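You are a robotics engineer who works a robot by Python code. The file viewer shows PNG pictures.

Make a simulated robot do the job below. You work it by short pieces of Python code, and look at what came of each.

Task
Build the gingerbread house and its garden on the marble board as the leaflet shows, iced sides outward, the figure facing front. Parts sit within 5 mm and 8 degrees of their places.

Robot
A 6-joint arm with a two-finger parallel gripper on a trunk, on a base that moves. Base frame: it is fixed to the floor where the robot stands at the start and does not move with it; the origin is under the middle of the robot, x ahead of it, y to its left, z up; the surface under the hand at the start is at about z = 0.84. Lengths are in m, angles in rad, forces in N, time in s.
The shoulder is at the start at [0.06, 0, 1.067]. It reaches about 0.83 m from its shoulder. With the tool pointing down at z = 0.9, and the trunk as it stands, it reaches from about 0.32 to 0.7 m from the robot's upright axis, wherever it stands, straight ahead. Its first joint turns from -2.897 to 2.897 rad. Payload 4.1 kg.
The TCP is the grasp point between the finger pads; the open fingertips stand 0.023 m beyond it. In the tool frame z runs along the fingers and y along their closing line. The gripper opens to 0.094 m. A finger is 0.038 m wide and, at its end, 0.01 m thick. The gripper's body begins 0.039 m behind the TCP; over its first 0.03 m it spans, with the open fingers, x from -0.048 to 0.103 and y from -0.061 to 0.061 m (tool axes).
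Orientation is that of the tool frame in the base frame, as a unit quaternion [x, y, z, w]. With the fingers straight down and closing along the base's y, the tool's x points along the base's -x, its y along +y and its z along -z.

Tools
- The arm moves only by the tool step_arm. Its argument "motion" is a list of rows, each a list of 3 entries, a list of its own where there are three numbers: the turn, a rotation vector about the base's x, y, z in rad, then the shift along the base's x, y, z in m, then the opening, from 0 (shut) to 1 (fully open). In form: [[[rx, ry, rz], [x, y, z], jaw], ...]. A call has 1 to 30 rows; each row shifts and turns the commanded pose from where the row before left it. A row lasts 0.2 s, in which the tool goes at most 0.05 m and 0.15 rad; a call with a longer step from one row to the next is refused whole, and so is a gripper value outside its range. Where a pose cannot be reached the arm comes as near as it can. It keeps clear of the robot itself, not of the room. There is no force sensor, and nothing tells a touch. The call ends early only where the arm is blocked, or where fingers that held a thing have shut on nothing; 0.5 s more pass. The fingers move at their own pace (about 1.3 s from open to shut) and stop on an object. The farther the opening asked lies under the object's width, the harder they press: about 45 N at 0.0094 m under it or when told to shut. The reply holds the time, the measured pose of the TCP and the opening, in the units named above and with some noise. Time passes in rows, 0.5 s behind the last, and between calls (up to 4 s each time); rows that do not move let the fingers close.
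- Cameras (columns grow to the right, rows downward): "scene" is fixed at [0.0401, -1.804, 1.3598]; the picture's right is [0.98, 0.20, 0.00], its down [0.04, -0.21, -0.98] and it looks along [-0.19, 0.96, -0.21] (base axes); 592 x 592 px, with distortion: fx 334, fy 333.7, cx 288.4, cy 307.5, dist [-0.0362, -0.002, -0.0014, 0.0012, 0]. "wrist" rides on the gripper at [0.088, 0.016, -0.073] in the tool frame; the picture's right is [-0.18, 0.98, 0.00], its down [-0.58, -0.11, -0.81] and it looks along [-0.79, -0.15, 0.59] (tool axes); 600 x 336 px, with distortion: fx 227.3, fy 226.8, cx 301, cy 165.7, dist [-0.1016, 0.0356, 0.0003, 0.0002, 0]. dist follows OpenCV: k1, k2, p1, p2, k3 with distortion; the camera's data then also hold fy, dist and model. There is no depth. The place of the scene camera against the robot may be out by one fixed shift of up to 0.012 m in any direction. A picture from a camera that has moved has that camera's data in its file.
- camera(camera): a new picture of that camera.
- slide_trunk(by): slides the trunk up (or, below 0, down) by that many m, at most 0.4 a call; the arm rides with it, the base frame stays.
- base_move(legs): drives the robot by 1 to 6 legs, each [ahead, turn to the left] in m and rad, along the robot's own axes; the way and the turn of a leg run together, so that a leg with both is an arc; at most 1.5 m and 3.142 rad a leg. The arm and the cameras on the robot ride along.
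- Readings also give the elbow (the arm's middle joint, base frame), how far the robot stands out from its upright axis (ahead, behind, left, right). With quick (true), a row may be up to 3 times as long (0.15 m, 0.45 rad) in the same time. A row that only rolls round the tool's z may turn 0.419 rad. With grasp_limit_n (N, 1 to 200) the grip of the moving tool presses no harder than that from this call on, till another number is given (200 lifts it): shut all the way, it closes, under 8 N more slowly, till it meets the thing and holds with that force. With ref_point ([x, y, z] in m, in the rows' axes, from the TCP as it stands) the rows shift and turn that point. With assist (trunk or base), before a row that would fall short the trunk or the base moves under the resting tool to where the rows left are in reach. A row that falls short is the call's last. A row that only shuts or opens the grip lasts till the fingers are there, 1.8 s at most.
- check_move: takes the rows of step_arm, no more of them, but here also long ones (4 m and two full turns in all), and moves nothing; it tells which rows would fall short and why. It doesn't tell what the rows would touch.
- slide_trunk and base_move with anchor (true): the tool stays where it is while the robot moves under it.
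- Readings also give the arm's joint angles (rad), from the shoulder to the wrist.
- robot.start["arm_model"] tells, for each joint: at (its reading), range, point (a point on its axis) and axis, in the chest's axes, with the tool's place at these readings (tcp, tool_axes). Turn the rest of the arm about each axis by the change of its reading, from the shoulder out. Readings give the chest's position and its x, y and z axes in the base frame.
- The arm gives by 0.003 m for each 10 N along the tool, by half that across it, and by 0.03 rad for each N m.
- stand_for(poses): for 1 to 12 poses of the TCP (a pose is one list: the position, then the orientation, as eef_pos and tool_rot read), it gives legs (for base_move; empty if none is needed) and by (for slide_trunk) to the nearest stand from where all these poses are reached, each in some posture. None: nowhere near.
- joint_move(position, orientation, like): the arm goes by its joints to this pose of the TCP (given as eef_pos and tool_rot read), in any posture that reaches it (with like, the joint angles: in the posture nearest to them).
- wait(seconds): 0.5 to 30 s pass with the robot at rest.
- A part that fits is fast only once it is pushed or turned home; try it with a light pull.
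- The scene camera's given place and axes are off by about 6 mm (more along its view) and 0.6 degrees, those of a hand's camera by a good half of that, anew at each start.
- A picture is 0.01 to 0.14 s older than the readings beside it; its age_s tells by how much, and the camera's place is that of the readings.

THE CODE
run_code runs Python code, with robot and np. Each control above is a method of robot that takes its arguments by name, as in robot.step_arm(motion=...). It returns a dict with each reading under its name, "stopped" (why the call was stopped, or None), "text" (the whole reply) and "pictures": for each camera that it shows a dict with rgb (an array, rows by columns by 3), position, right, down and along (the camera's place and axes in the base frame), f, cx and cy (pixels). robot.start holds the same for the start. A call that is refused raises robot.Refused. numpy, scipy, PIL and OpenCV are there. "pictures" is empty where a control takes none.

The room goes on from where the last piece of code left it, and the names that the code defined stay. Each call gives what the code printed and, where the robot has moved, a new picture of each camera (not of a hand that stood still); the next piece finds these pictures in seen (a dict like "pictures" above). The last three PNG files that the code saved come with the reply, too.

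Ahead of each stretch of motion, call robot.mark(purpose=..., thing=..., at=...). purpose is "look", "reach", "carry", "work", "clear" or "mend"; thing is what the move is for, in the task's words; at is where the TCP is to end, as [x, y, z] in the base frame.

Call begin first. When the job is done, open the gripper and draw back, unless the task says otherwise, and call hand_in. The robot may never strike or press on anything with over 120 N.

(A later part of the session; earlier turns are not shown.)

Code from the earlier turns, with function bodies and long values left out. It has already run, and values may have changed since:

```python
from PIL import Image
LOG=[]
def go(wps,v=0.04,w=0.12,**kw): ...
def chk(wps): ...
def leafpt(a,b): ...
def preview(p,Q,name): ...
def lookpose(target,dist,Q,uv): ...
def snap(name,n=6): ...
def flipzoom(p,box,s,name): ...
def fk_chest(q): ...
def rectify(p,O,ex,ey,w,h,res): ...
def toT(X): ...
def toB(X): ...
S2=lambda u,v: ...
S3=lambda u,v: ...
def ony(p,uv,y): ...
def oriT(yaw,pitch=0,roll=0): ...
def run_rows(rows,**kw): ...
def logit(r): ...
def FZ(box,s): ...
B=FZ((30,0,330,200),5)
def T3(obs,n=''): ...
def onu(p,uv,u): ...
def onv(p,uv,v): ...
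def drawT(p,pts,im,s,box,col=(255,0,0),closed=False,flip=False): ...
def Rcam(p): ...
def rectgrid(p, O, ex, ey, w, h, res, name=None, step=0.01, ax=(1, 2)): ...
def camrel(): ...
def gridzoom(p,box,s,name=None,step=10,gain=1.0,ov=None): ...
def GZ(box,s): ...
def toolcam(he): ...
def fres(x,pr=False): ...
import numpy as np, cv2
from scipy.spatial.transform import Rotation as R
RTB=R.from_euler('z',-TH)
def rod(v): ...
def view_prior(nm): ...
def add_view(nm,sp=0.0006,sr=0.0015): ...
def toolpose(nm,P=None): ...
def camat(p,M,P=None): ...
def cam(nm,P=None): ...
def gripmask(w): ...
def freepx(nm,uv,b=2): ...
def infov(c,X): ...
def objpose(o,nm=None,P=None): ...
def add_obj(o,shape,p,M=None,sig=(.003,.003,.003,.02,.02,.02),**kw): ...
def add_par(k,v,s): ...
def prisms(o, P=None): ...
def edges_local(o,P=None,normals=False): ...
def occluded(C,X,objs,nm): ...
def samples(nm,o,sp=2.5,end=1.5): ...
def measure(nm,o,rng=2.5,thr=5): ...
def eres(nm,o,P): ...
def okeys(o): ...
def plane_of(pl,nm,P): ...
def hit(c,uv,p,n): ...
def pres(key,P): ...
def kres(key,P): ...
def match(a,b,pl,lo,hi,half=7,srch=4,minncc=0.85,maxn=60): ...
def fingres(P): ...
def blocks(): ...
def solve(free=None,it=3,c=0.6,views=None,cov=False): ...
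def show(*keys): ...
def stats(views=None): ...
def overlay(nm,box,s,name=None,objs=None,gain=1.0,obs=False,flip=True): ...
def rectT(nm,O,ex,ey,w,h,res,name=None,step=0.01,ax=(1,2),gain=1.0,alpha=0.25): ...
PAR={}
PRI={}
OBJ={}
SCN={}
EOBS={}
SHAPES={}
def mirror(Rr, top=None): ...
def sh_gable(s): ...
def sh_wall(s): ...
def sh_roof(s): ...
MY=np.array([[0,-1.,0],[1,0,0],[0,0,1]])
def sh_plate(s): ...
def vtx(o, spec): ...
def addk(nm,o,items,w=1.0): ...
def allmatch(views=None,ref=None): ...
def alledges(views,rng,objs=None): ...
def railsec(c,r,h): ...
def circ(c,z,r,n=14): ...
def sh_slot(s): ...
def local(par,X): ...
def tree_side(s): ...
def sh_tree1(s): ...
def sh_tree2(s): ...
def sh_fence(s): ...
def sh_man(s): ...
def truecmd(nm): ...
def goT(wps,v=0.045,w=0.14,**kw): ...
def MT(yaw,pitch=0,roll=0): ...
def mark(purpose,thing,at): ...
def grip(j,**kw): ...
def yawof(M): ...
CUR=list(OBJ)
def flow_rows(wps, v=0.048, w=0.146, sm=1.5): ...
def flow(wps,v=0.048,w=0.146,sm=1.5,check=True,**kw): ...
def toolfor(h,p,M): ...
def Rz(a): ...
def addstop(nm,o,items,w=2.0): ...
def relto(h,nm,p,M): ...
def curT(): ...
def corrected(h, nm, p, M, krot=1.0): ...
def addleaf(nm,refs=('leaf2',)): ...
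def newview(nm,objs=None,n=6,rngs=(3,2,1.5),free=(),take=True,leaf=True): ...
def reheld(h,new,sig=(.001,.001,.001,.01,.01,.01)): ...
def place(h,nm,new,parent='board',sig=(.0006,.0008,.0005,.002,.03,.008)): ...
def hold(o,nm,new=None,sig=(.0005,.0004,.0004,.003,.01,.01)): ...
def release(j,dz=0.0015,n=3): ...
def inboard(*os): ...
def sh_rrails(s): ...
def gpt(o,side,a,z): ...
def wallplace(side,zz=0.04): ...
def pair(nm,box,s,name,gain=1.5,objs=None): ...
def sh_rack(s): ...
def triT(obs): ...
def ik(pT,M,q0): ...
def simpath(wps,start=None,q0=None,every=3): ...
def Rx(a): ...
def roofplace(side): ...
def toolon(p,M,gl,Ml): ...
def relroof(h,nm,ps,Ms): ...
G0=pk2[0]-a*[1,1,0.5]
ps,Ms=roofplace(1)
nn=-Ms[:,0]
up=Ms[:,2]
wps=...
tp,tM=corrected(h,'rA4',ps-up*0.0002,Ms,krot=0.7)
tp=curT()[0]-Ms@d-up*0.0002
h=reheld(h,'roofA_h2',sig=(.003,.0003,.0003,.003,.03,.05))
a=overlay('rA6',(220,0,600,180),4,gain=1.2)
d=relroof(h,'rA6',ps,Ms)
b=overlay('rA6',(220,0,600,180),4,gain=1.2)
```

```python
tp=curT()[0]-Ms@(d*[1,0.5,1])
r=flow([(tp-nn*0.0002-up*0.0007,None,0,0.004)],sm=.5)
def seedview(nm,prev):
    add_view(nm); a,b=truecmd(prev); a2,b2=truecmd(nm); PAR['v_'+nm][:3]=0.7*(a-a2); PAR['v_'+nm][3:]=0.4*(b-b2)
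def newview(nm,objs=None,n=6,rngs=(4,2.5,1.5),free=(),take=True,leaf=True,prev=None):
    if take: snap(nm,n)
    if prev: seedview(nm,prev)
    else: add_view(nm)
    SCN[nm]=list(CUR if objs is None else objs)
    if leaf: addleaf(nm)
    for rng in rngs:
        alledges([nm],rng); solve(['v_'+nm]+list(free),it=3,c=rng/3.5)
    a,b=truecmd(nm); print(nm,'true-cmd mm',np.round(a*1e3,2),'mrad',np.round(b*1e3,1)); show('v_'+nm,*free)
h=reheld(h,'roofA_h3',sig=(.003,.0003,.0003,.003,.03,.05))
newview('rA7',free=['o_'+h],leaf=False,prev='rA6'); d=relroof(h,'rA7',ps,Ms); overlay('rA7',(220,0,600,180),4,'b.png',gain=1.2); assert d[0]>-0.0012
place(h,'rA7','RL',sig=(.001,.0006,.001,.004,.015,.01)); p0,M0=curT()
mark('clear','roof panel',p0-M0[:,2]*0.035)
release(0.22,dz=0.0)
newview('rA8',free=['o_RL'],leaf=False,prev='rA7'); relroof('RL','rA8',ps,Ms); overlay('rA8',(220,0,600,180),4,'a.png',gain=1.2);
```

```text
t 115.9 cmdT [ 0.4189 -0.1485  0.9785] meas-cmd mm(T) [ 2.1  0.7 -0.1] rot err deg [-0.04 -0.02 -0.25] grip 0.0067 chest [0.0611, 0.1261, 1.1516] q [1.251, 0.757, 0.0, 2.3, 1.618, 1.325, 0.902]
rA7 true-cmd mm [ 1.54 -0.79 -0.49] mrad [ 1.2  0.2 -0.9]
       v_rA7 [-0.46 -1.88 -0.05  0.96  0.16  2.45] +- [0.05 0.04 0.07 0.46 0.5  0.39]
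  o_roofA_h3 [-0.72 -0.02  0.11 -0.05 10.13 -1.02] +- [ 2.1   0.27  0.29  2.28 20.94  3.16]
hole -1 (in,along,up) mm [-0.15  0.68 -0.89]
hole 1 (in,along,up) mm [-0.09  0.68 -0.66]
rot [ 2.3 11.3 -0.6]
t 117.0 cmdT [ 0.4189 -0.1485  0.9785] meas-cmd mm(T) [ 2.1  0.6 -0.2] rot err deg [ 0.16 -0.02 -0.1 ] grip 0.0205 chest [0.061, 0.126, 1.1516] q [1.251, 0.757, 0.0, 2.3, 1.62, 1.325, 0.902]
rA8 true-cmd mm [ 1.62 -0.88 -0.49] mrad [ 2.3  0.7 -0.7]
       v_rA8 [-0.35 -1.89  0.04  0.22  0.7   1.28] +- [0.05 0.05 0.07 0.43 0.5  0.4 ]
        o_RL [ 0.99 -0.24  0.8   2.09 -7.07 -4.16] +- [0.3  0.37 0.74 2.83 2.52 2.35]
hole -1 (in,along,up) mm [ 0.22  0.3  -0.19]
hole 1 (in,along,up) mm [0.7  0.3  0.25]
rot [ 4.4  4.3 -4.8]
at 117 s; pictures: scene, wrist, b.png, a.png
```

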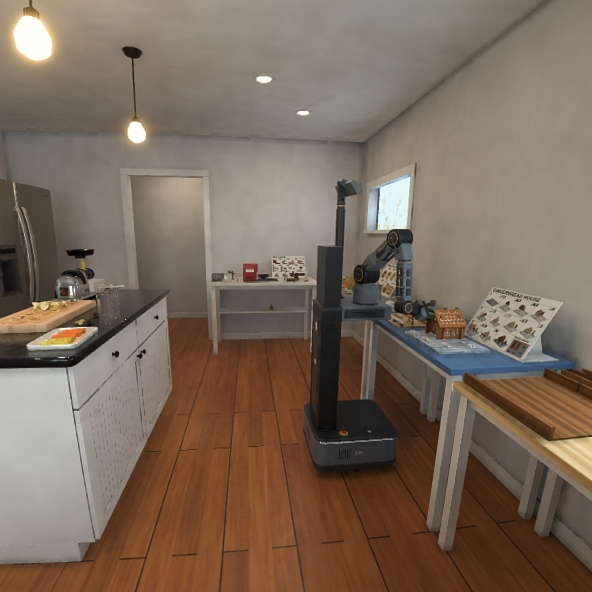

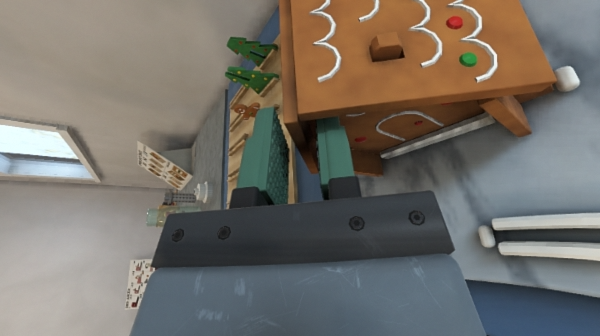

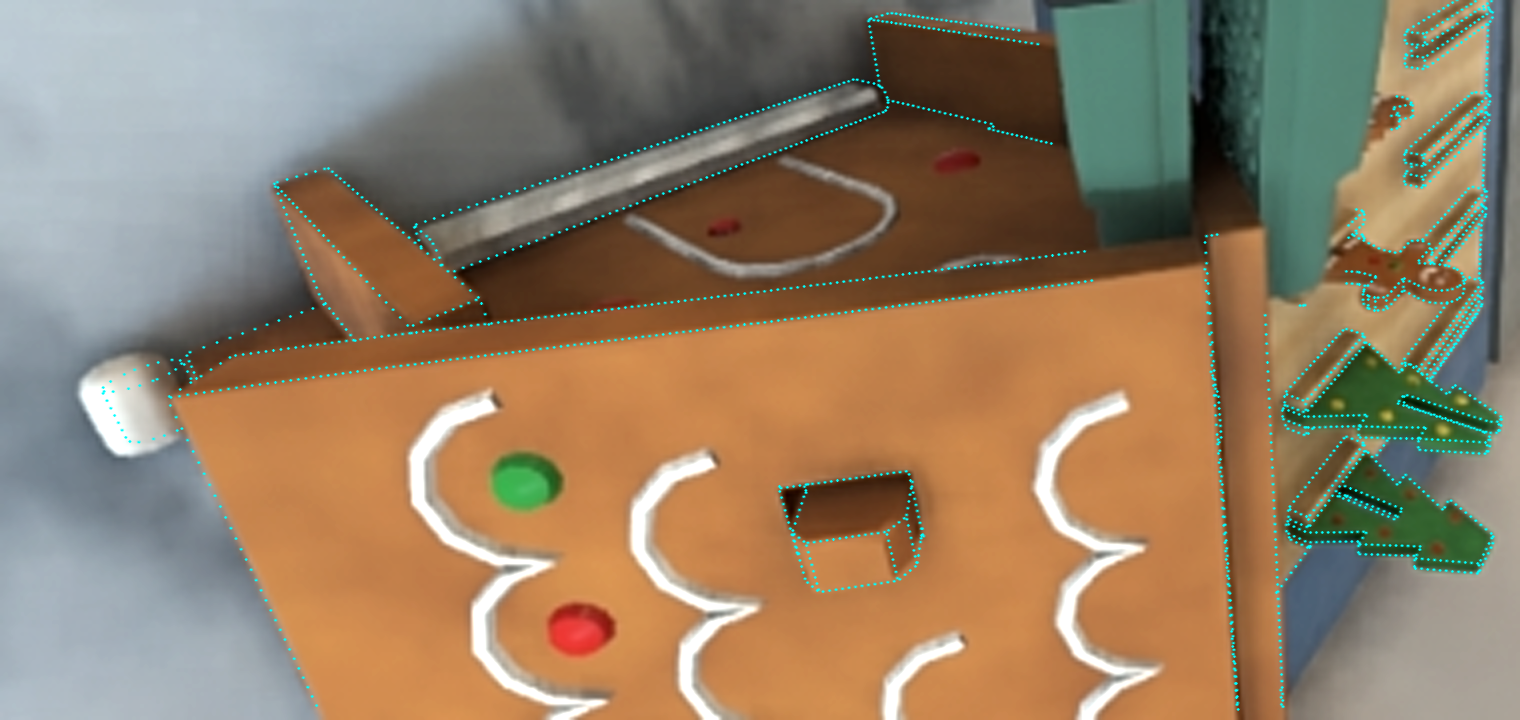

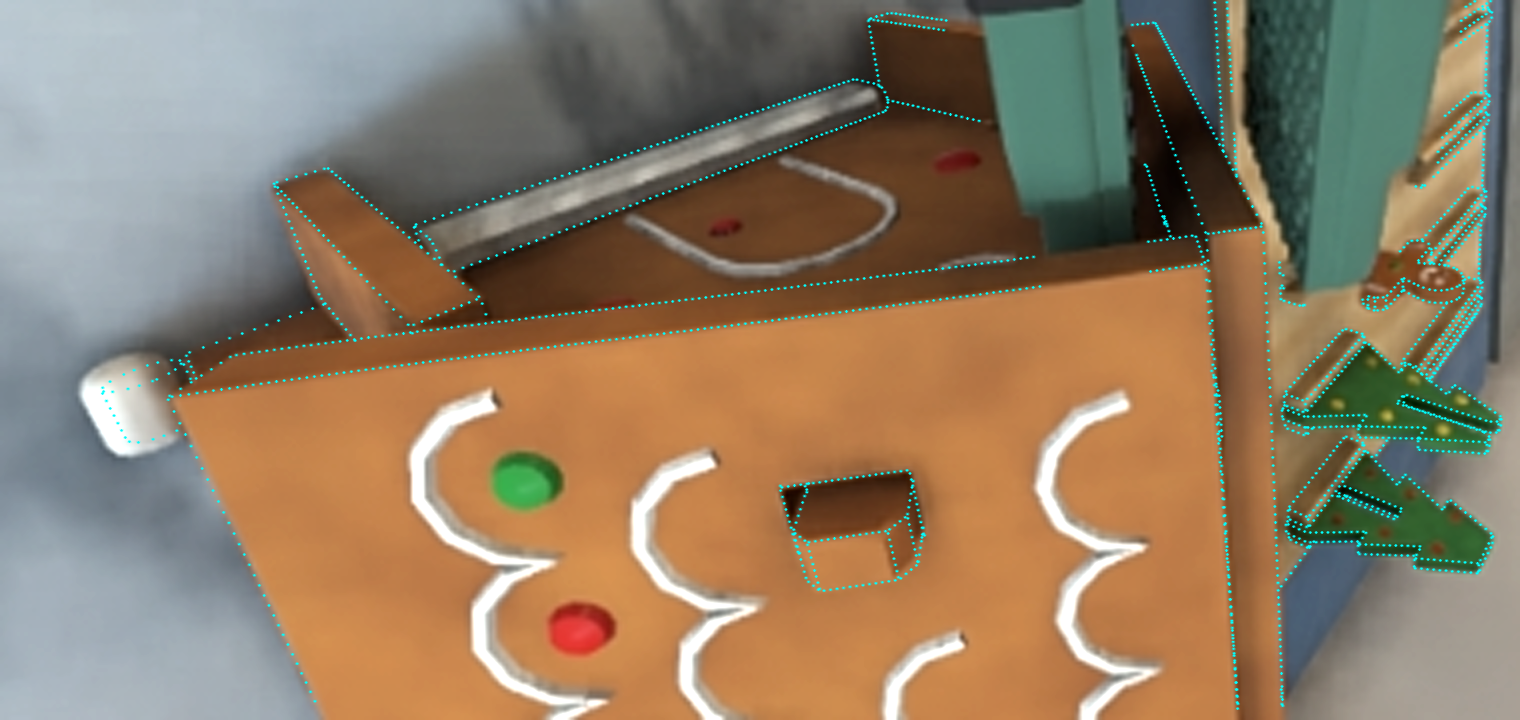

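```python
SHAPES['ridge']=lambda s:{'prisms':[([circ(0,0,s[1],24)],s[0],np.zeros(3),MY)]}
add_par('s_ridge',[.067,.006],np.array([.004,.001]))
X=triT([('rA1',(164.5,184.5)),('rA3',(151,213)),('rB1',(147,175.5))])
print(hit(cam('rack1'),[B(127,962),B(752,956)],np.array([0,0,X[2]]),np.array([0,0,1.])))
add_obj('ridge','ridge',local('rack',X-[0,.067,0]),sig=(.003,.003,.003,.005,1e-6,.02),parent='rack'); CUR.append('ridge')
RV=['rack1','rack1b','gF1','rB1','rB2','rA1','rA2','rA3']
for nm in RV: SCN[nm].append('ridge')
for rng in(4,2.5,1.5):
    alledges(RV,rng,['ridge']); solve(['o_ridge','s_ridge'],it=3,c=rng/3.5)
show('o_ridge','s_ridge'); print(objpose('ridge'))
a=overlay('rack1b',(165,0,315,25),9,objs=['ridge']); b=np.hstack([overlay('rB1',(135,150,210,230),9,objs=['ridge']),overlay('rA3',(110,205,185,285),9,objs=['ridge'])]); c=np.hstack([overlay('gF1',(110,160,185,220),9,objs=['ridge']),overlay('rA1',(125,175,200,235),9,objs=['ridge'])])
Image.fromarray(np.vstack([a,b,c])).save('a.png')
```

```text
[0.3922 0.1919 0.8661] [array([0.1, 0.4]), array([ 1. , -0.2]), array([-0.7,  0.4])]
[[0.396  0.1916 0.8661]
 [0.3942 0.052  0.8661]]
     o_ridge [-3.05 -0.01 -1.64  0.83  0.   -0.05] +- [0.09 3.   0.17 2.66 0.   1.82]
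     s_ridge [66.99  6.55] +- [4.   0.09]
(array([0.3891, 0.1249, 0.8644]), array([[ 1.    ,  0.0094, -0.    ],
       [-0.0094,  1.    , -0.0008],
       [-0.    ,  0.0008,  1.    ]]))
at 117 s; pictures: a.png
```

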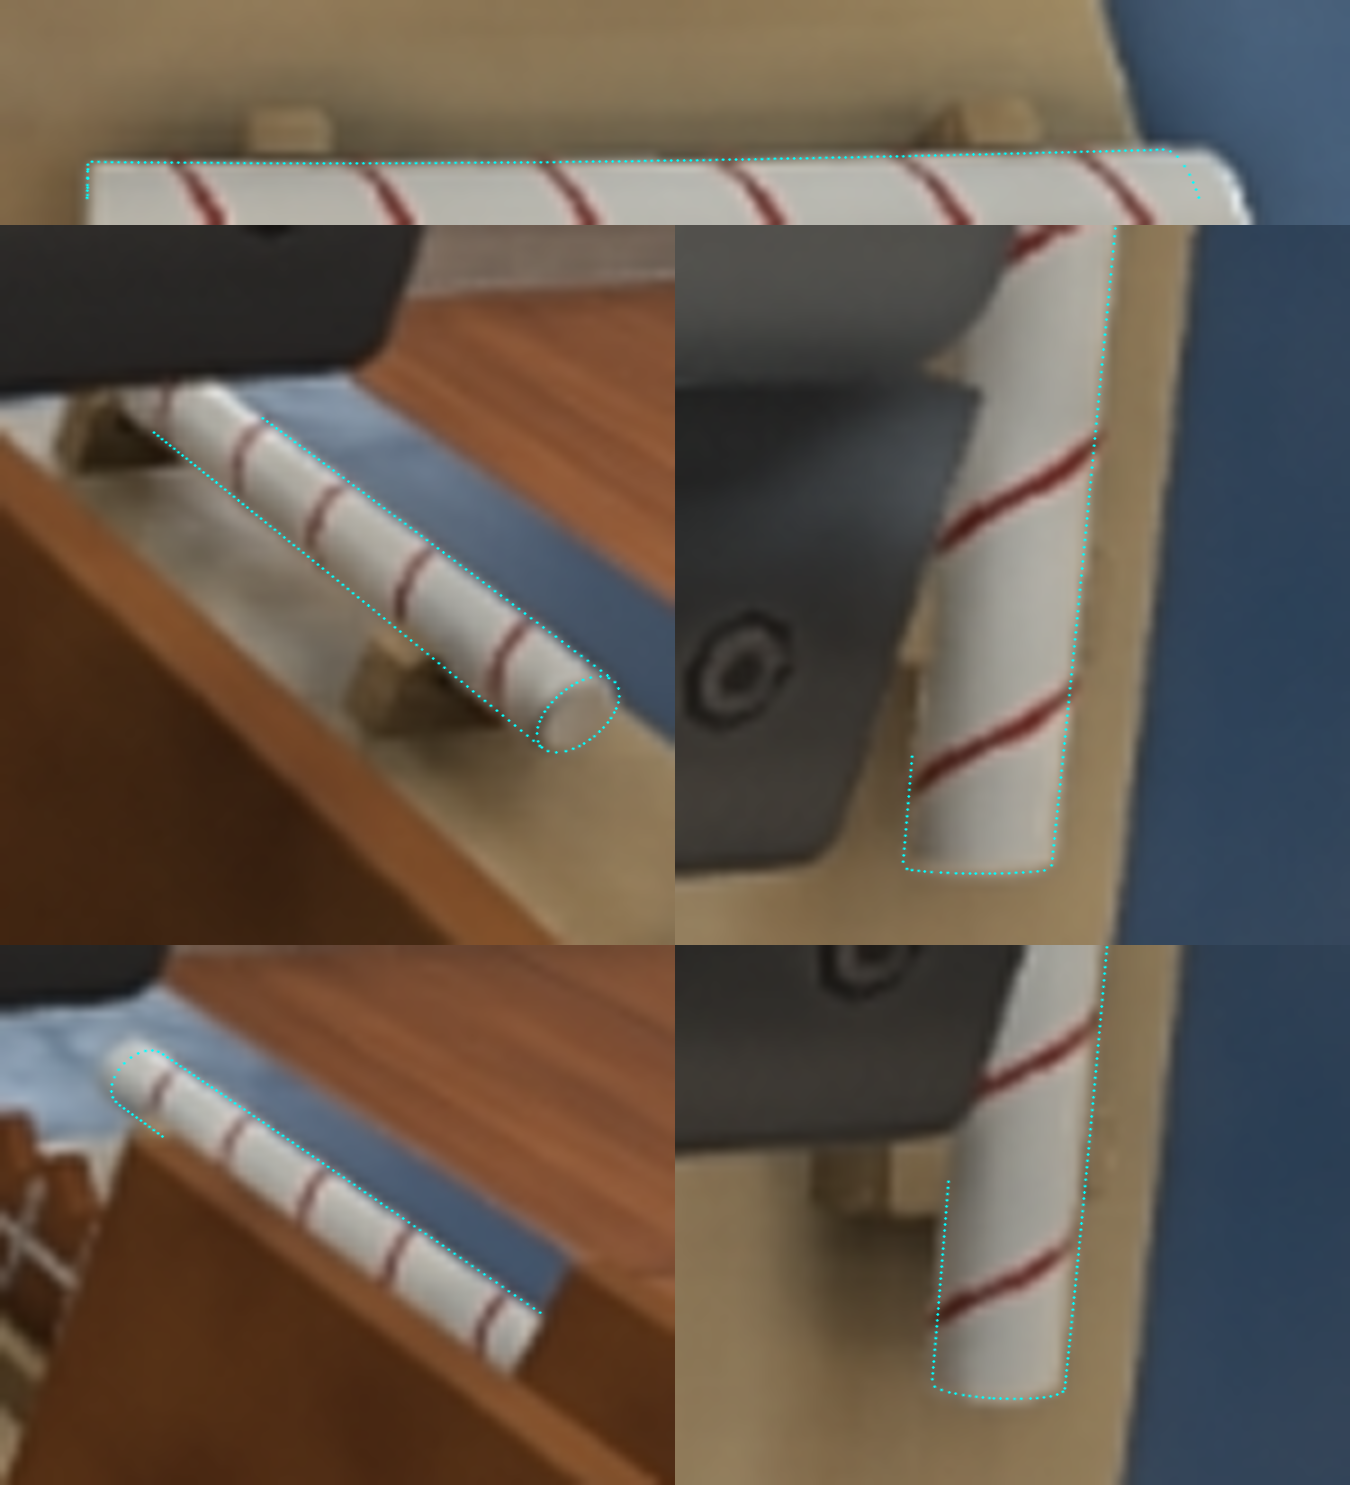

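```python
PAR['s_ridge'][0]=.07; PRI['s_ridge'][0][0]=.07; PRI['s_ridge'][1][0]=.0005; OBJ['ridge']['p'][1]-=0.0027
def fkT(q):
    rd=LOG[-1]; C=np.array(rd['chest axes']).T; a,b=fk_chest(q); return toT(C@a+rd['chest position']),(RTB*R.from_matrix(C)*b).as_matrix()
pr_,Mr=objpose('ridge'); GM=Mr@rod([0,np.radians(7),0])@MT(-90); G0=pr_-GM[:,2]*0.0198; print(G0,GM)
qa,_=ik(p0-M0[:,2]*0.035+[0,0.004,0.004],M0,LOG[-1]['joint angles'])
qb,_=ik([0.435,0.11,0.975],GM,[0,.3,0,2.3,0,.5,1.6]); print(qa,qb)
wps=[(p0-M0[:,2]*0.03,None,0.22,0.015)]
for f in np.linspace(0,1,7)[1:]:
    a,b=fkT(qa+(qb-qa)*f); wps.append((a+np.sin(np.pi*f)*np.array([0,0,0.03]),b,0.36))
wps.append((G0-GM[:,2]*0.022,GM,0.36,0.03))
q=simpath(wps,every=1); print(robot.check_move(motion=flow_rows(wps+[(G0,None,.36)]))['text'])
```

```text
[0.3915 0.1221 0.8841] [[ 0.0094  0.9925 -0.1219]
 [ 1.     -0.0092  0.002 ]
 [ 0.0008 -0.1219 -0.9925]]
[1.3617 0.7107 0.     2.3285 1.5023 1.3346 0.9209] [-0.0356  0.2889  0.      2.416   0.0111  0.5588  1.6027]
0 [ 0.414 -0.15   0.98 ] [1.27 0.75 2.3  1.6  1.33 0.91] e 0.0000 dq 0.02
1 [ 0.401 -0.153  0.983] [1.31 0.74 2.31 1.55 1.33 0.91] e 0.0000 dq 0.04
2 [ 0.394 -0.147  0.987] [1.33 0.72 2.32 1.49 1.32 0.93] e 0.0000 dq 0.06
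3 [ 0.399 -0.123  0.99 ] [1.28 0.67 2.33 1.4  1.28 0.97] e 0.0000 dq 0.09
4 [ 0.406 -0.097  0.994] [1.21 0.63 2.35 1.32 1.25 1.02] e 0.0000 dq 0.09
5 [ 0.411 -0.072  0.997] [1.13 0.58 2.36 1.23 1.21 1.07] e 0.0000 dq 0.08
6 [ 0.412 -0.05   0.998] [1.06 0.55 2.37 1.14 1.18 1.11] e 0.0000 dq 0.09
7 [ 0.412 -0.029  0.999] [0.98 0.51 2.37 1.06 1.14 1.16] e 0.0000 dq 0.09
8 [ 0.411 -0.009  0.999] [0.9  0.48 2.38 0.97 1.11 1.21] e 0.0000 dq 0.08
9 [0.408 0.006 0.998] [0.83 0.45 2.38 0.89 1.08 1.25] e 0.0000 dq 0.09
10 [0.405 0.02  0.997] [0.75 0.42 2.38 0.8  1.04 1.29] e 0.0000 dq 0.09
11 [0.402 0.033 0.995] [0.66 0.39 2.39 0.72 1.01 1.33] e 0.0000 dq 0.08
12 [0.401 0.042 0.993] [0.58 0.37 2.39 0.64 0.97 1.36] e 0.0000 dq 0.08
13 [0.4  0.05 0.99] [0.5  0.35 2.39 0.55 0.93 1.39] e 0.0000 dq 0.08
14 [0.4   0.058 0.988] [0.42 0.34 2.39 0.47 0.88 1.42] e 0.0000 dq 0.08
15 [0.404 0.066 0.985] [0.34 0.32 2.4  0.39 0.83 1.45] e 0.0000 dq 0.08
16 [0.408 0.073 0.982] [0.26 0.31 2.4  0.31 0.77 1.48] e 0.0000 dq 0.08
17 [0.414 0.082 0.979] [0.17 0.3  2.41 0.23 0.72 1.51] e 0.0000 dq 0.08
18 [0.422 0.093 0.978] [0.09 0.29 2.41 0.16 0.65 1.53] e 0.0000 dq 0.08
19 [0.43  0.104 0.975] [0.01 0.29 2.42 0.07 0.59 1.57] e 0.0000 dq 0.09
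20 [0.427 0.112 0.962] [-0.04  0.32  2.44  0.02  0.51  1.61] e 0.0000 dq 0.08
21 [0.413 0.117 0.938] [-0.06  0.38  2.48  0.02  0.4   1.62] e 0.0000 dq 0.11
22 [0.399 0.121 0.915] [-0.08  0.46  2.51  0.04  0.29  1.62] e 0.0000 dq 0.10
23 [0.394 0.122 0.906] [-0.09  0.49  2.52  0.05  0.26  1.62] e 0.0000 dq 0.04
every row is in reach
at 117 s; pictures: scene, wrist
```

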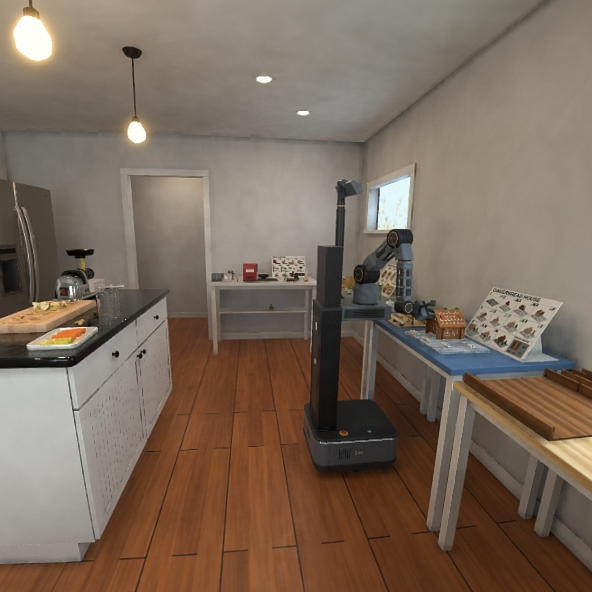

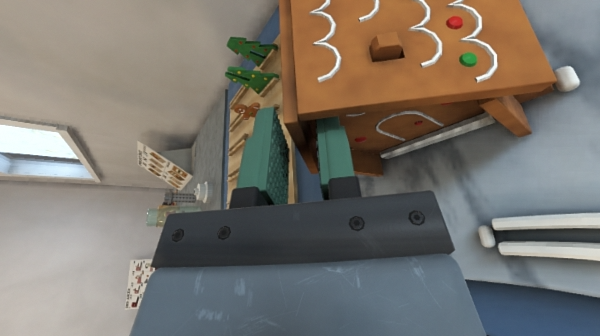

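```python
wps[0]=(p0-M0[:,2]*0.042,None,0.22,0.017); wps[1]=(wps[1][0]-[0.012,0,0],wps[1][1],0.22); wps[2]=(wps[2][0]-[0.005,0,0],)+wps[2][1:]
mark('reach','ridge stick',G0)
r=flow(wps)
newview('ri1',leaf=False,free=['o_ridge'])
overlay('ri1',(0,0,600,220),2.5,'a.png')
p,M=toolpose('ri1'); q,N=objpose('ridge'); print((q-p)@M, M.T@N)
```

```text
t 122.5 cmdT [0.3942 0.1221 0.9059] meas-cmd mm(T) [ 1.7 -0.  -0.3] rot err deg [ 0.08  0.04 -0.03] grip 0.0335 chest [0.0611, 0.1261, 1.1516] q [-0.087, 0.489, 0.0, 2.52, 0.051, 0.253, 1.616]
ri1 true-cmd mm [ 1.42 -0.29 -0.6 ] mrad [ 0.6 -1.3  0.1]
       v_ri1 [-0.11 -0.31 -0.06 -0.11 -1.09  0.27] +- [0.06 0.13 0.08 0.79 0.8  0.49]
     o_ridge [-3.1  -0.03 -1.63  0.16  0.   -0.07] +- [0.06 3.   0.1  2.47 0.   1.18]
[ 0.0002 -0.0016  0.0414] [[-0.0001  1.      0.0013]
 [ 0.9927  0.0002 -0.1206]
 [-0.1206  0.0013 -0.9927]]
at 122 s; pictures: scene, wrist, a.png
```

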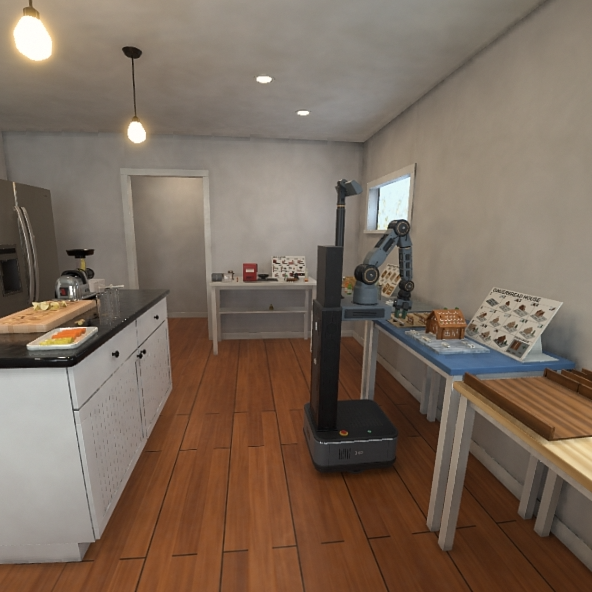

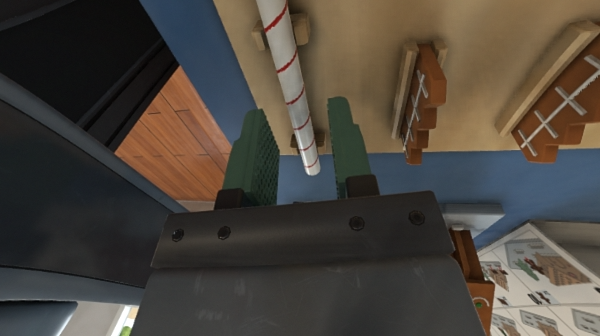

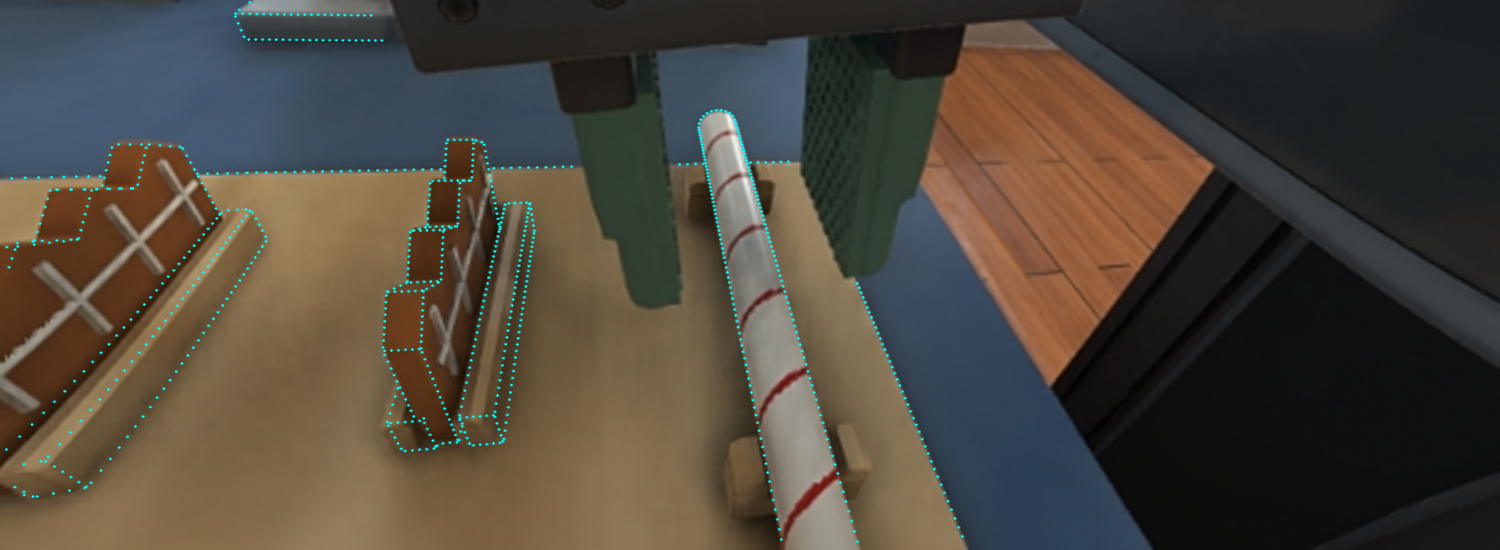

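```python
a,b=truecmd('ri1'); q,N=objpose('ridge'); G0=q-GM[:,2]*0.0194-a
r=flow([(G0,None,0.3,0.011)],sm=1)
newview('ri2',leaf=False,prev='ri1')
p,M=toolpose('ri2'); d=(q-p)@M; print(d); assert 0.018<d[2]<0.0205
r=grip(0,grasp_limit_n=14); assert r['grip_width']>0.009
newview('ri3',leaf=False,prev='ri2'); EOBS.pop(('ri3','ridge'),None); solve(['v_ri3'],it=2,c=.4)
p,M=toolpose('ri3'); d=(q-p)@M; print(d)
overlay('ri3',(100,0,500,220),3.6,'a.png');
```

```text
t 123.7 cmdT [0.39   0.1224 0.8843] meas-cmd mm(T) [ 0.7 -0.4 -1.2] rot err deg [ 0.08  0.04 -0.03] grip 0.0286 chest [0.061, 0.1261, 1.1516] q [-0.091, 0.574, 0.0, 2.515, 0.075, 0.175, 1.593]
ri2 true-cmd mm [ 0.8  -0.49 -0.59] mrad [ 0.  -0.9  0.2]
       v_ri2 [-0.3  -0.39  0.72 -0.9  -0.16  1.41] +- [0.04 0.1  0.07 0.76 0.83 0.4 ]
[0.0002 0.0006 0.0193]
t 125.4 cmdT [0.39   0.1224 0.8843] meas-cmd mm(T) [ 0.8  0.  -1.5] rot err deg [-0.01 -0.03 -0.03] grip 0.0119 chest [0.061, 0.1261, 1.1516] q [-0.093, 0.576, 0.0, 2.513, 0.075, 0.173, 1.595]
ri3 true-cmd mm [ 1.13 -0.33 -1.17] mrad [-1.3 -1.1 -0.8]
       v_ri3 [-0.   -0.63  0.43 -1.29  0.31  0.46] +- [0.05 0.11 0.09 0.77 0.9  0.44]
[-0.0004  0.0006  0.0191]
at 125 s; pictures: scene, wrist, a.png
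```

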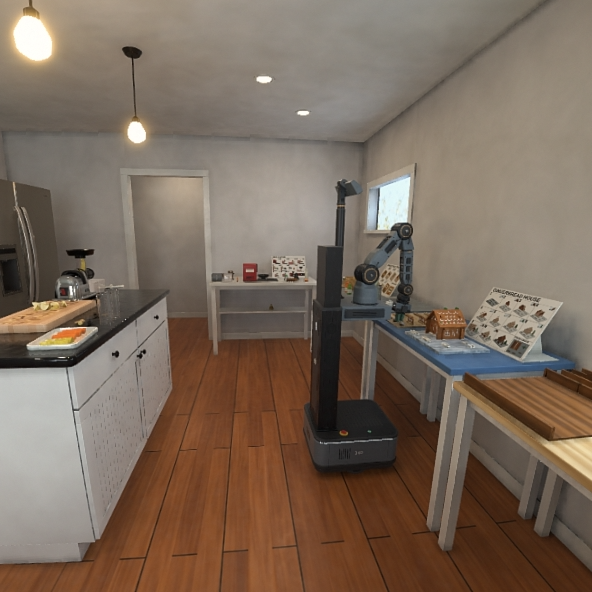

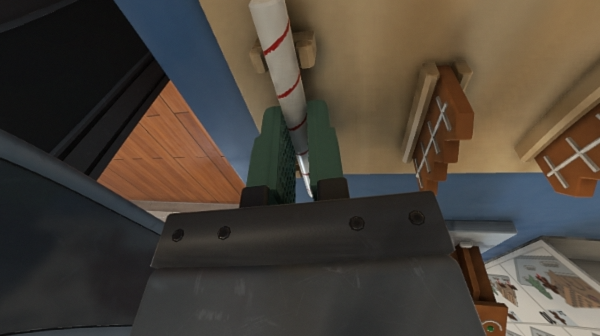

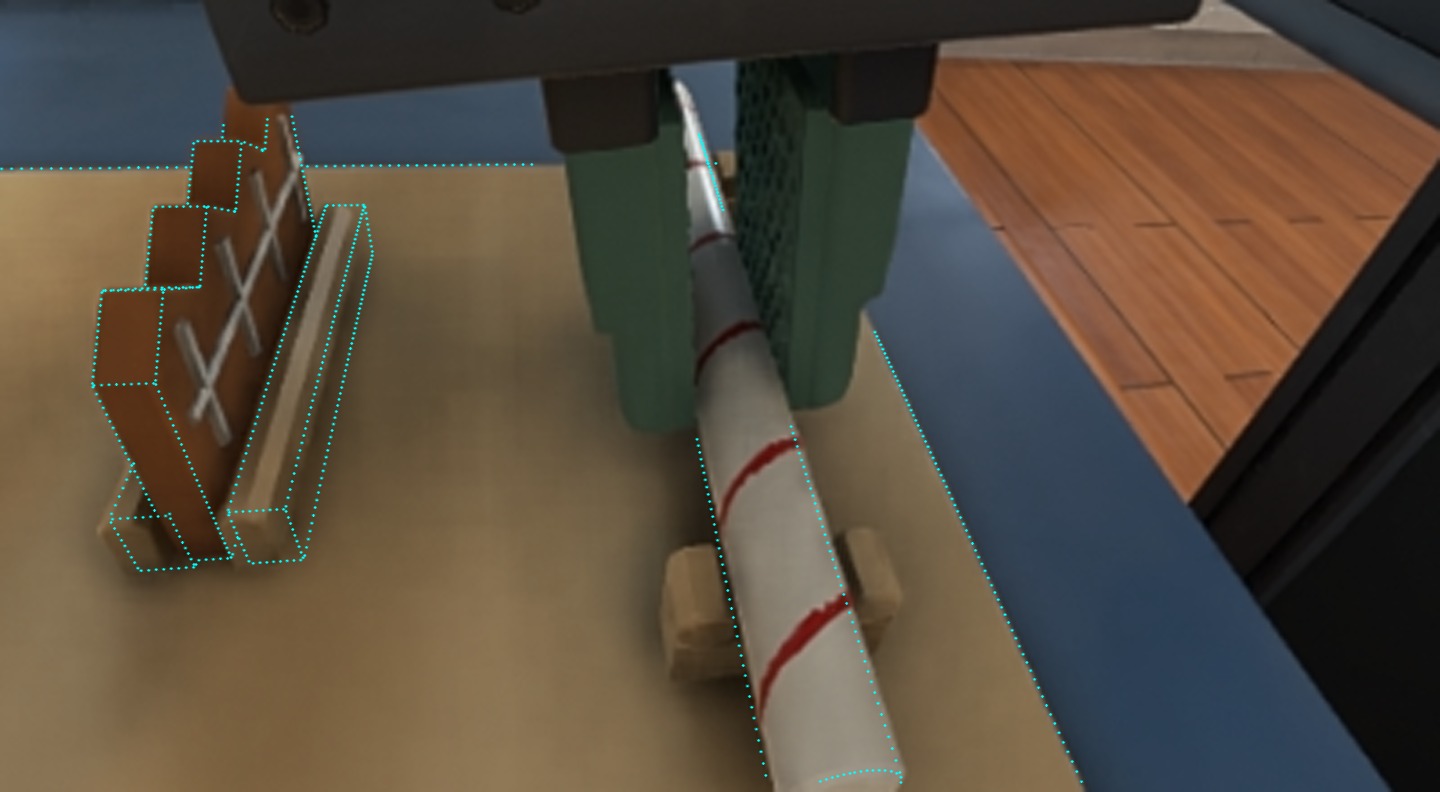

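```python
tp_,tM_=toolpose('ri3'); q,N=objpose('ridge'); pl=(q-tp_)@tM_; pl[1]=0
add_obj('ridge_h','ridge',pl,tM_.T@N,sig=(.0005,1e-6,.0005,.01,1e-6,.01),held=True); CUR.remove('ridge'); CUR.append('ridge_h'); h='ridge_h'
def ridgeplace():
    H=PAR['s_gable'][1]; a=gpt('GF',1,0,H); b=gpt('GB',1,0,H); return (a+b)/2+[0,0,.0078],Rz(np.degrees(np.arctan2((b-a)[1],(b-a)[0]))+90)@rod([0,np.radians(-4.5),0])
ps,Ms=ridgeplace(); tp,tM=toolfor(h,ps,Ms); print(ps,tp,tM)
mark('carry','ridge stick',tp)
wps=[(G0+[0.003,0,0.025],None,0,0.015),([0.44,0.11,0.99],None,0,0.04),(tp+[-0.005,0.03,0.05],tM,0),(tp+[-0.0007,0,0.03],tM,0,0.025),(tp+[-0.0007,0,0.011],tM,0,0.015)]
r=flow(wps)
newview('ri4',free=['o_'+h,'o_RR','o_RL']); relto(h,'ri4',ps,Ms); relroof('RR','ri4',*roofplace(-1)); relroof('RL','ri4',*roofplace(1))
overlay('ri4',(100,0,500,220),3.6,'a.png');
```

```text
[ 0.505  -0.1687  1.0001] [ 0.5046 -0.1678  1.0192] [[-1.      0.0034 -0.0003]
 [ 0.0034  0.9991 -0.0425]
 [ 0.0001 -0.0425 -0.9991]]
t 129.8 cmdT [ 0.5039 -0.1678  1.0302] meas-cmd mm(T) [ 1.7 -0.5 -0.5] rot err deg [0.14 0.13 0.22] grip 0.0118 chest [0.061, 0.126, 1.1516] q [0.644, 0.449, 0.0, 1.901, -0.047, 0.771, -0.614]
ri4 true-cmd mm [ 1.1  -0.36  0.01] mrad [4.5 2.6 4.3]
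       v_ri4 [-0.78 -0.24  0.61  0.39  0.31 -0.13] +- [0.08 0.1  0.09 0.29 0.51 0.23]
   o_ridge_h [-0.04  0.    0.02 -3.77  0.   -0.07] +- [0.15 0.   0.4  7.65 0.   3.  ]
        o_RR [-0.28 -0.1  -0.51  3.25 -0.6  -4.92] +- [0.06 0.03 0.03 0.54 0.56 0.78]
        o_RL [ 0.27 -0.27  0.88 -9.76  0.79 -2.74] +- [0.1  0.15 0.11 1.57 1.33 1.42]
part vs place: mm [ 0.36 -0.32 11.01] mrad [ 4.5 -1.2  3.9]
hole -1 (in,along,up) mm [-0.36  0.05 -1.03]
hole 1 (in,along,up) mm [-0.11  0.05 -1.08]
rot [-0.5 -8.6 -2.6]
hole -1 (in,along,up) mm [0.05 0.99 0.47]
hole 1 (in,along,up) mm [ 0.37  0.98 -0.28]
rot [-7.5 12.1 -3.3]
at 130 s; pictures: scene, wrist, a.png
```

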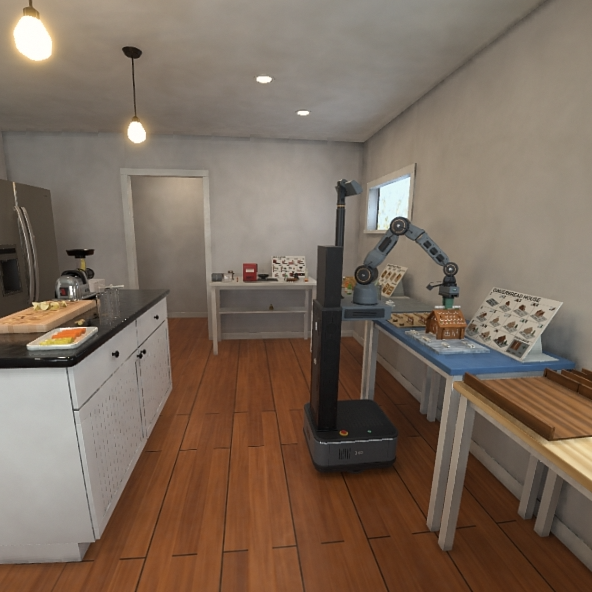

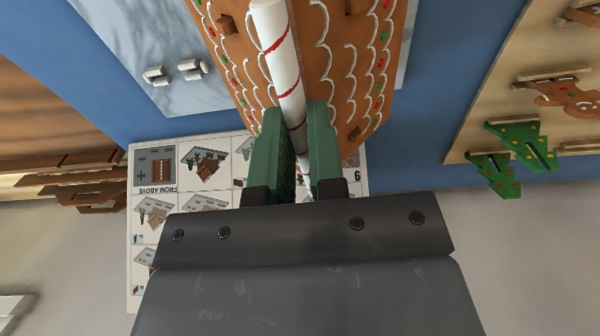

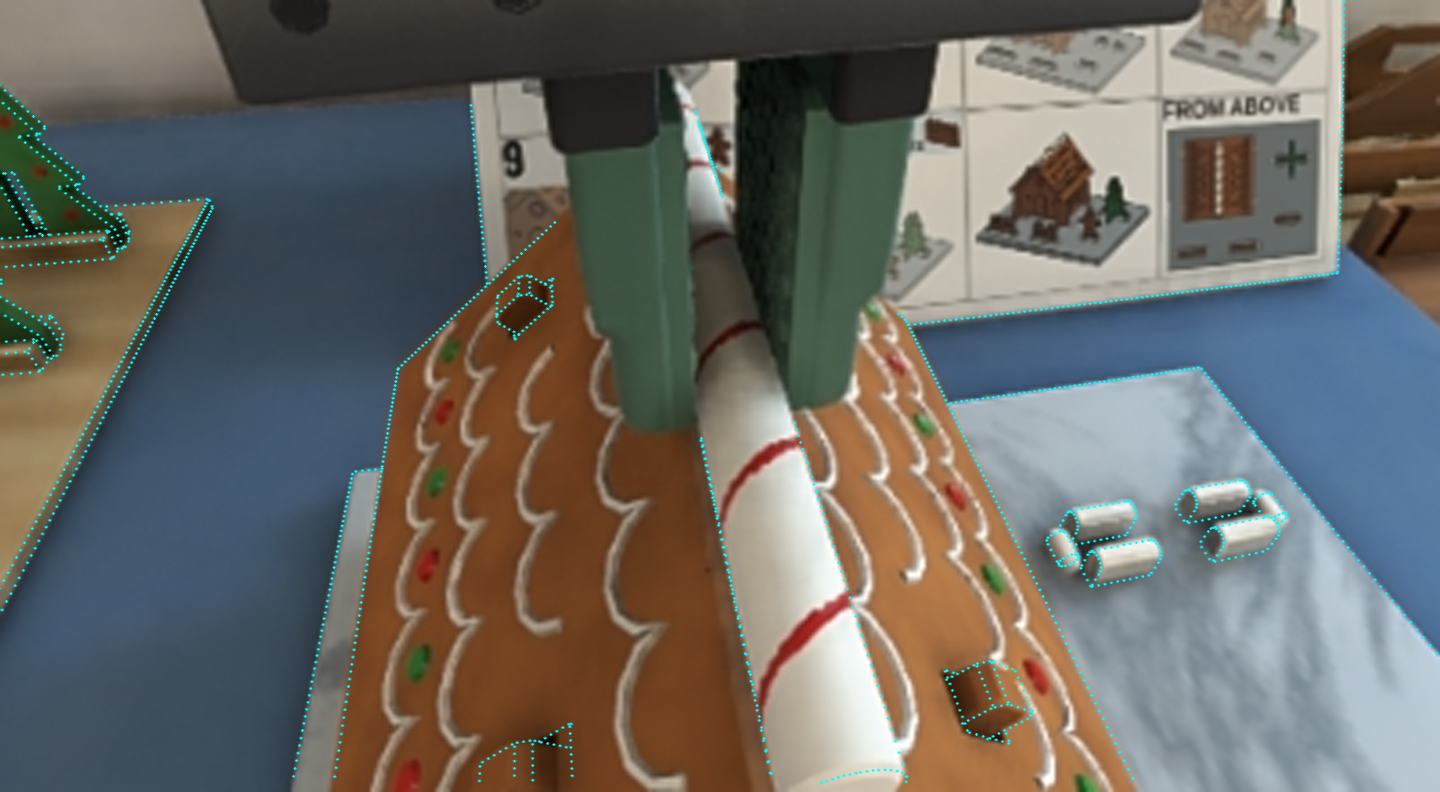

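```python
tp,tM=corrected(h,'ri4',ps+[0,-0.0003,0],Ms,krot=0.7)
r=flow([(tp+[0,0,-0.0004],tM,0,0.004)],sm=1)
newview('ri5',free=[],prev='ri4'); d,_=relto(h,'ri5',ps,Ms); assert abs(d[2])<0.0015 and abs(d[1])<0.0012
place(h,'ri5','RIDGE',sig=(.001,.0005,.001,.01,1e-6,.01)); p0,M0=curT()
mark('clear','ridge stick',p0+[0,0,.04])
run_rows([[[0,0,0],[0,0,0],j] for j in(0.17,0.3)])
newview('ri6',free=['o_RIDGE'],prev='ri5'); relto('RIDGE','ri6',ps,Ms); overlay('ri6',(100,0,500,220),3.6,'a.png');
```

```text
t 130.9 cmdT [ 0.5036 -0.1677  1.0188] meas-cmd mm(T) [ 1.5 -0.4  0.1] rot err deg [-0.04 -0.04 -0.08] grip 0.0118 chest [0.0607, 0.1261, 1.1517] q [0.641, 0.468, 0.0, 1.908, -0.058, 0.742, -0.595]
ri5 true-cmd mm [ 1.59 -0.47  1.63] mrad [-0.4  0.2 -0.1]
       v_ri5 [-0.37 -0.34  1.01 -0.33  0.09  1.71] +- [0.07 0.07 0.08 0.27 0.45 0.2 ]
part vs place: mm [ 0.51 -0.47  1.23] mrad [-3.5 -1.7 -3.1]
t 132.1 cmdT [ 0.5036 -0.1677  1.0188] meas-cmd mm(T) [ 0.5 -0.6 -0.1] rot err deg [-0.02  0.07 -0.08] grip 0.0279 chest [0.061, 0.126, 1.1515] q [0.641, 0.469, 0.0, 1.909, -0.058, 0.74, -0.595]
ri6 true-cmd mm [ 1.31 -0.36  0.01] mrad [ 2.   1.8 -0.3]
       v_ri6 [ 0.04 -0.32  0.53  1.56  0.4   1.55] +- [0.06 0.07 0.07 0.27 0.44 0.2 ]
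     o_RIDGE [ 0.79  0.37 -0.36 -5.11  0.   -1.3 ] +- [0.14 0.21 0.41 6.97 0.   2.24]
part vs place: mm [0.14 0.35 0.92] mrad [-3.5 -6.6 -4.8]
at 132 s; pictures: scene, wrist, a.png
```

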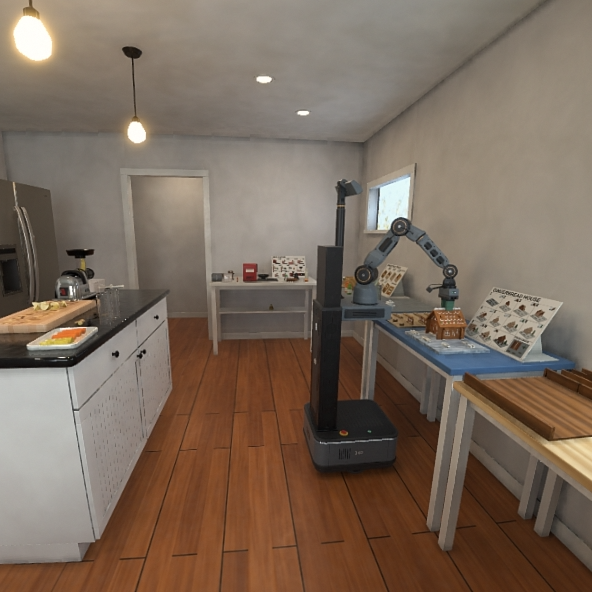

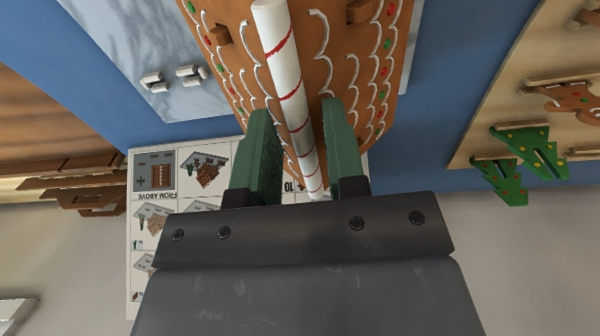

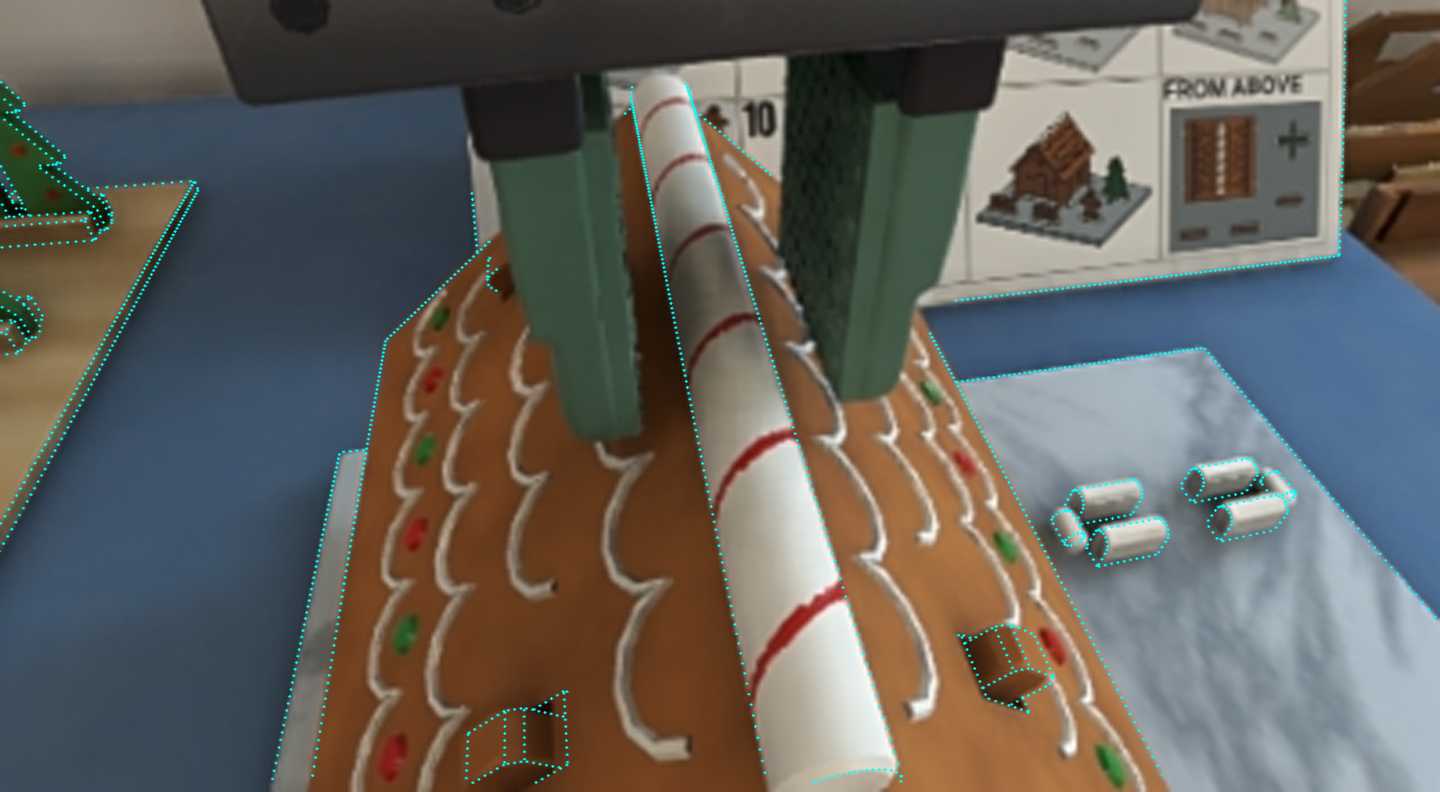

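```python
solve(it=2,c=.4); show('he','s_tree1','s_tree2','s_fence','s_man','o_tree1','o_tree2','o_man','o_fenA','o_fenB')
OFF=np.array([0.0005,0,0.0003])
p,M=objpose('tree1'); G0=p+M@[0,0,0.085]; print(G0)
mark('reach','tree half with top slot',G0)
r=flow([(p0+[0,0,0.04],None,0.3,0.025),(G0+[-0.005,-0.01,0.10],MT(-90+yawof(M)),0.3),(G0+[0,0,0.05],None,0.3),(G0,None,0.3,0.022)])
newview('t1a',leaf=False,free=['o_tree1'])
overlay('t1a',(0,0,600,260),2.5,'a.png')
p,M=toolpose('t1a'); q,N=objpose('tree1'); print((q+N@[0,0,.085]-p)@M, M.T@N)
lp,lM=objpose('leaf')
def leafview(nm,a0,b0,w,h,res): return rectify(cam(nm),lp+lM@[0,a0,b0],-lM[:,1],-lM[:,2],w,h,res)
Image.fromarray(np.clip(np.hstack([leafview('gB6',.16,.085,.06,.06,.00008),leafview('leaf2',-.025,.075,.06,.06,.00008)])*1.4,0,255).astype(np.uint8)).save('b.png')
Image.fromarray(np.clip(np.hstack([leafview('leaf1',-.13,.19,.075,.075,.0001),leafview('leaf2',-.13,.19,.075,.075,.0001)])*1.4,0,255).astype(np.uint8)).save('c.png')
```

```text
he [ 5.96  0.69 -1.6  -8.52 -3.29 -3.64] +- [0.11 0.07 0.16 0.27 0.37 0.37]
     s_tree1 [35.68 13.37 19.31 38.84 29.42 14.33 66.83 23.41 10.39 95.53  4.15 47.56  2.3   3.96] +- [0.13 0.3  0.19 0.15 0.12 0.18 0.16 0.16 0.18 0.2  0.06 0.27 0.47 1.29]
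     s_tree2 [35.79 12.67 19.51 38.68 29.35 14.41 66.73 23.44 10.59 95.17  4.37 48.08] +- [0.2  0.55 0.29 0.21 0.24 0.22 0.2  0.21 0.2  0.2  0.09 0.31]
     s_fence [31.61 35.3  42.16] +- [0.09 0.15 0.12]
       s_man [21.49 30.76 12.68 29.9  39.85 51.49 64.63 12.34] +- [0.28 0.74 0.18 0.28 0.22 0.18 0.23 0.14]
     o_tree1 [ 0.15 -0.37  0.    0.    0.46 -2.04] +- [0.77 0.1  0.   0.   1.69 2.17]
     o_tree2 [ 0.24 -0.11  0.    0.    0.76 -1.36] +- [0.77 0.12 0.   0.   2.2  3.53]
       o_man [ 0.09 -0.61  0.    0.   -2.7  -6.98] +- [0.78 0.16 0.   0.   2.98 4.68]
      o_fenA [-0.13 -0.93  0.    0.   -3.77 -3.24] +- [0.77 0.14 0.   0.   2.88 1.84]
      o_fenB [  0.02  -0.76   0.     0.   -10.97  -2.11] +- [0.78 0.13 0.   0.   4.86 2.68]
[0.6842 0.1146 0.9326]
t 136.1 cmdT [0.6842 0.1146 0.9326] meas-cmd mm(T) [ 0.8 -1.2  1.1] rot err deg [ 0.16 -0.03 -0.08] grip 0.0279 chest [0.0611, 0.1261, 1.1516] q [-0.03, 0.876, 0.0, 1.482, 0.002, 0.784, 1.609]
t1a true-cmd mm [ 1.5  -0.82  0.71] mrad [ 0.5 -0.9 -1.7]
       v_t1a [ 0.15 -0.01 -0.11 -2.    1.85  0.5 ] +- [0.04 0.06 0.06 0.8  0.4  0.43]
     o_tree1 [ 0.14 -0.36  0.    0.    0.28  0.15] +- [0.07 0.03 0.   0.   1.09 1.41]
[ 0.0008 -0.0015  0.0007] [[ 0.0039  1.      0.0005]
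 [ 1.     -0.0039  0.0011]
 [ 0.0011  0.0005 -1.    ]]
at 136 s; pictures: scene, wrist, a.png, b.png, c.png
```

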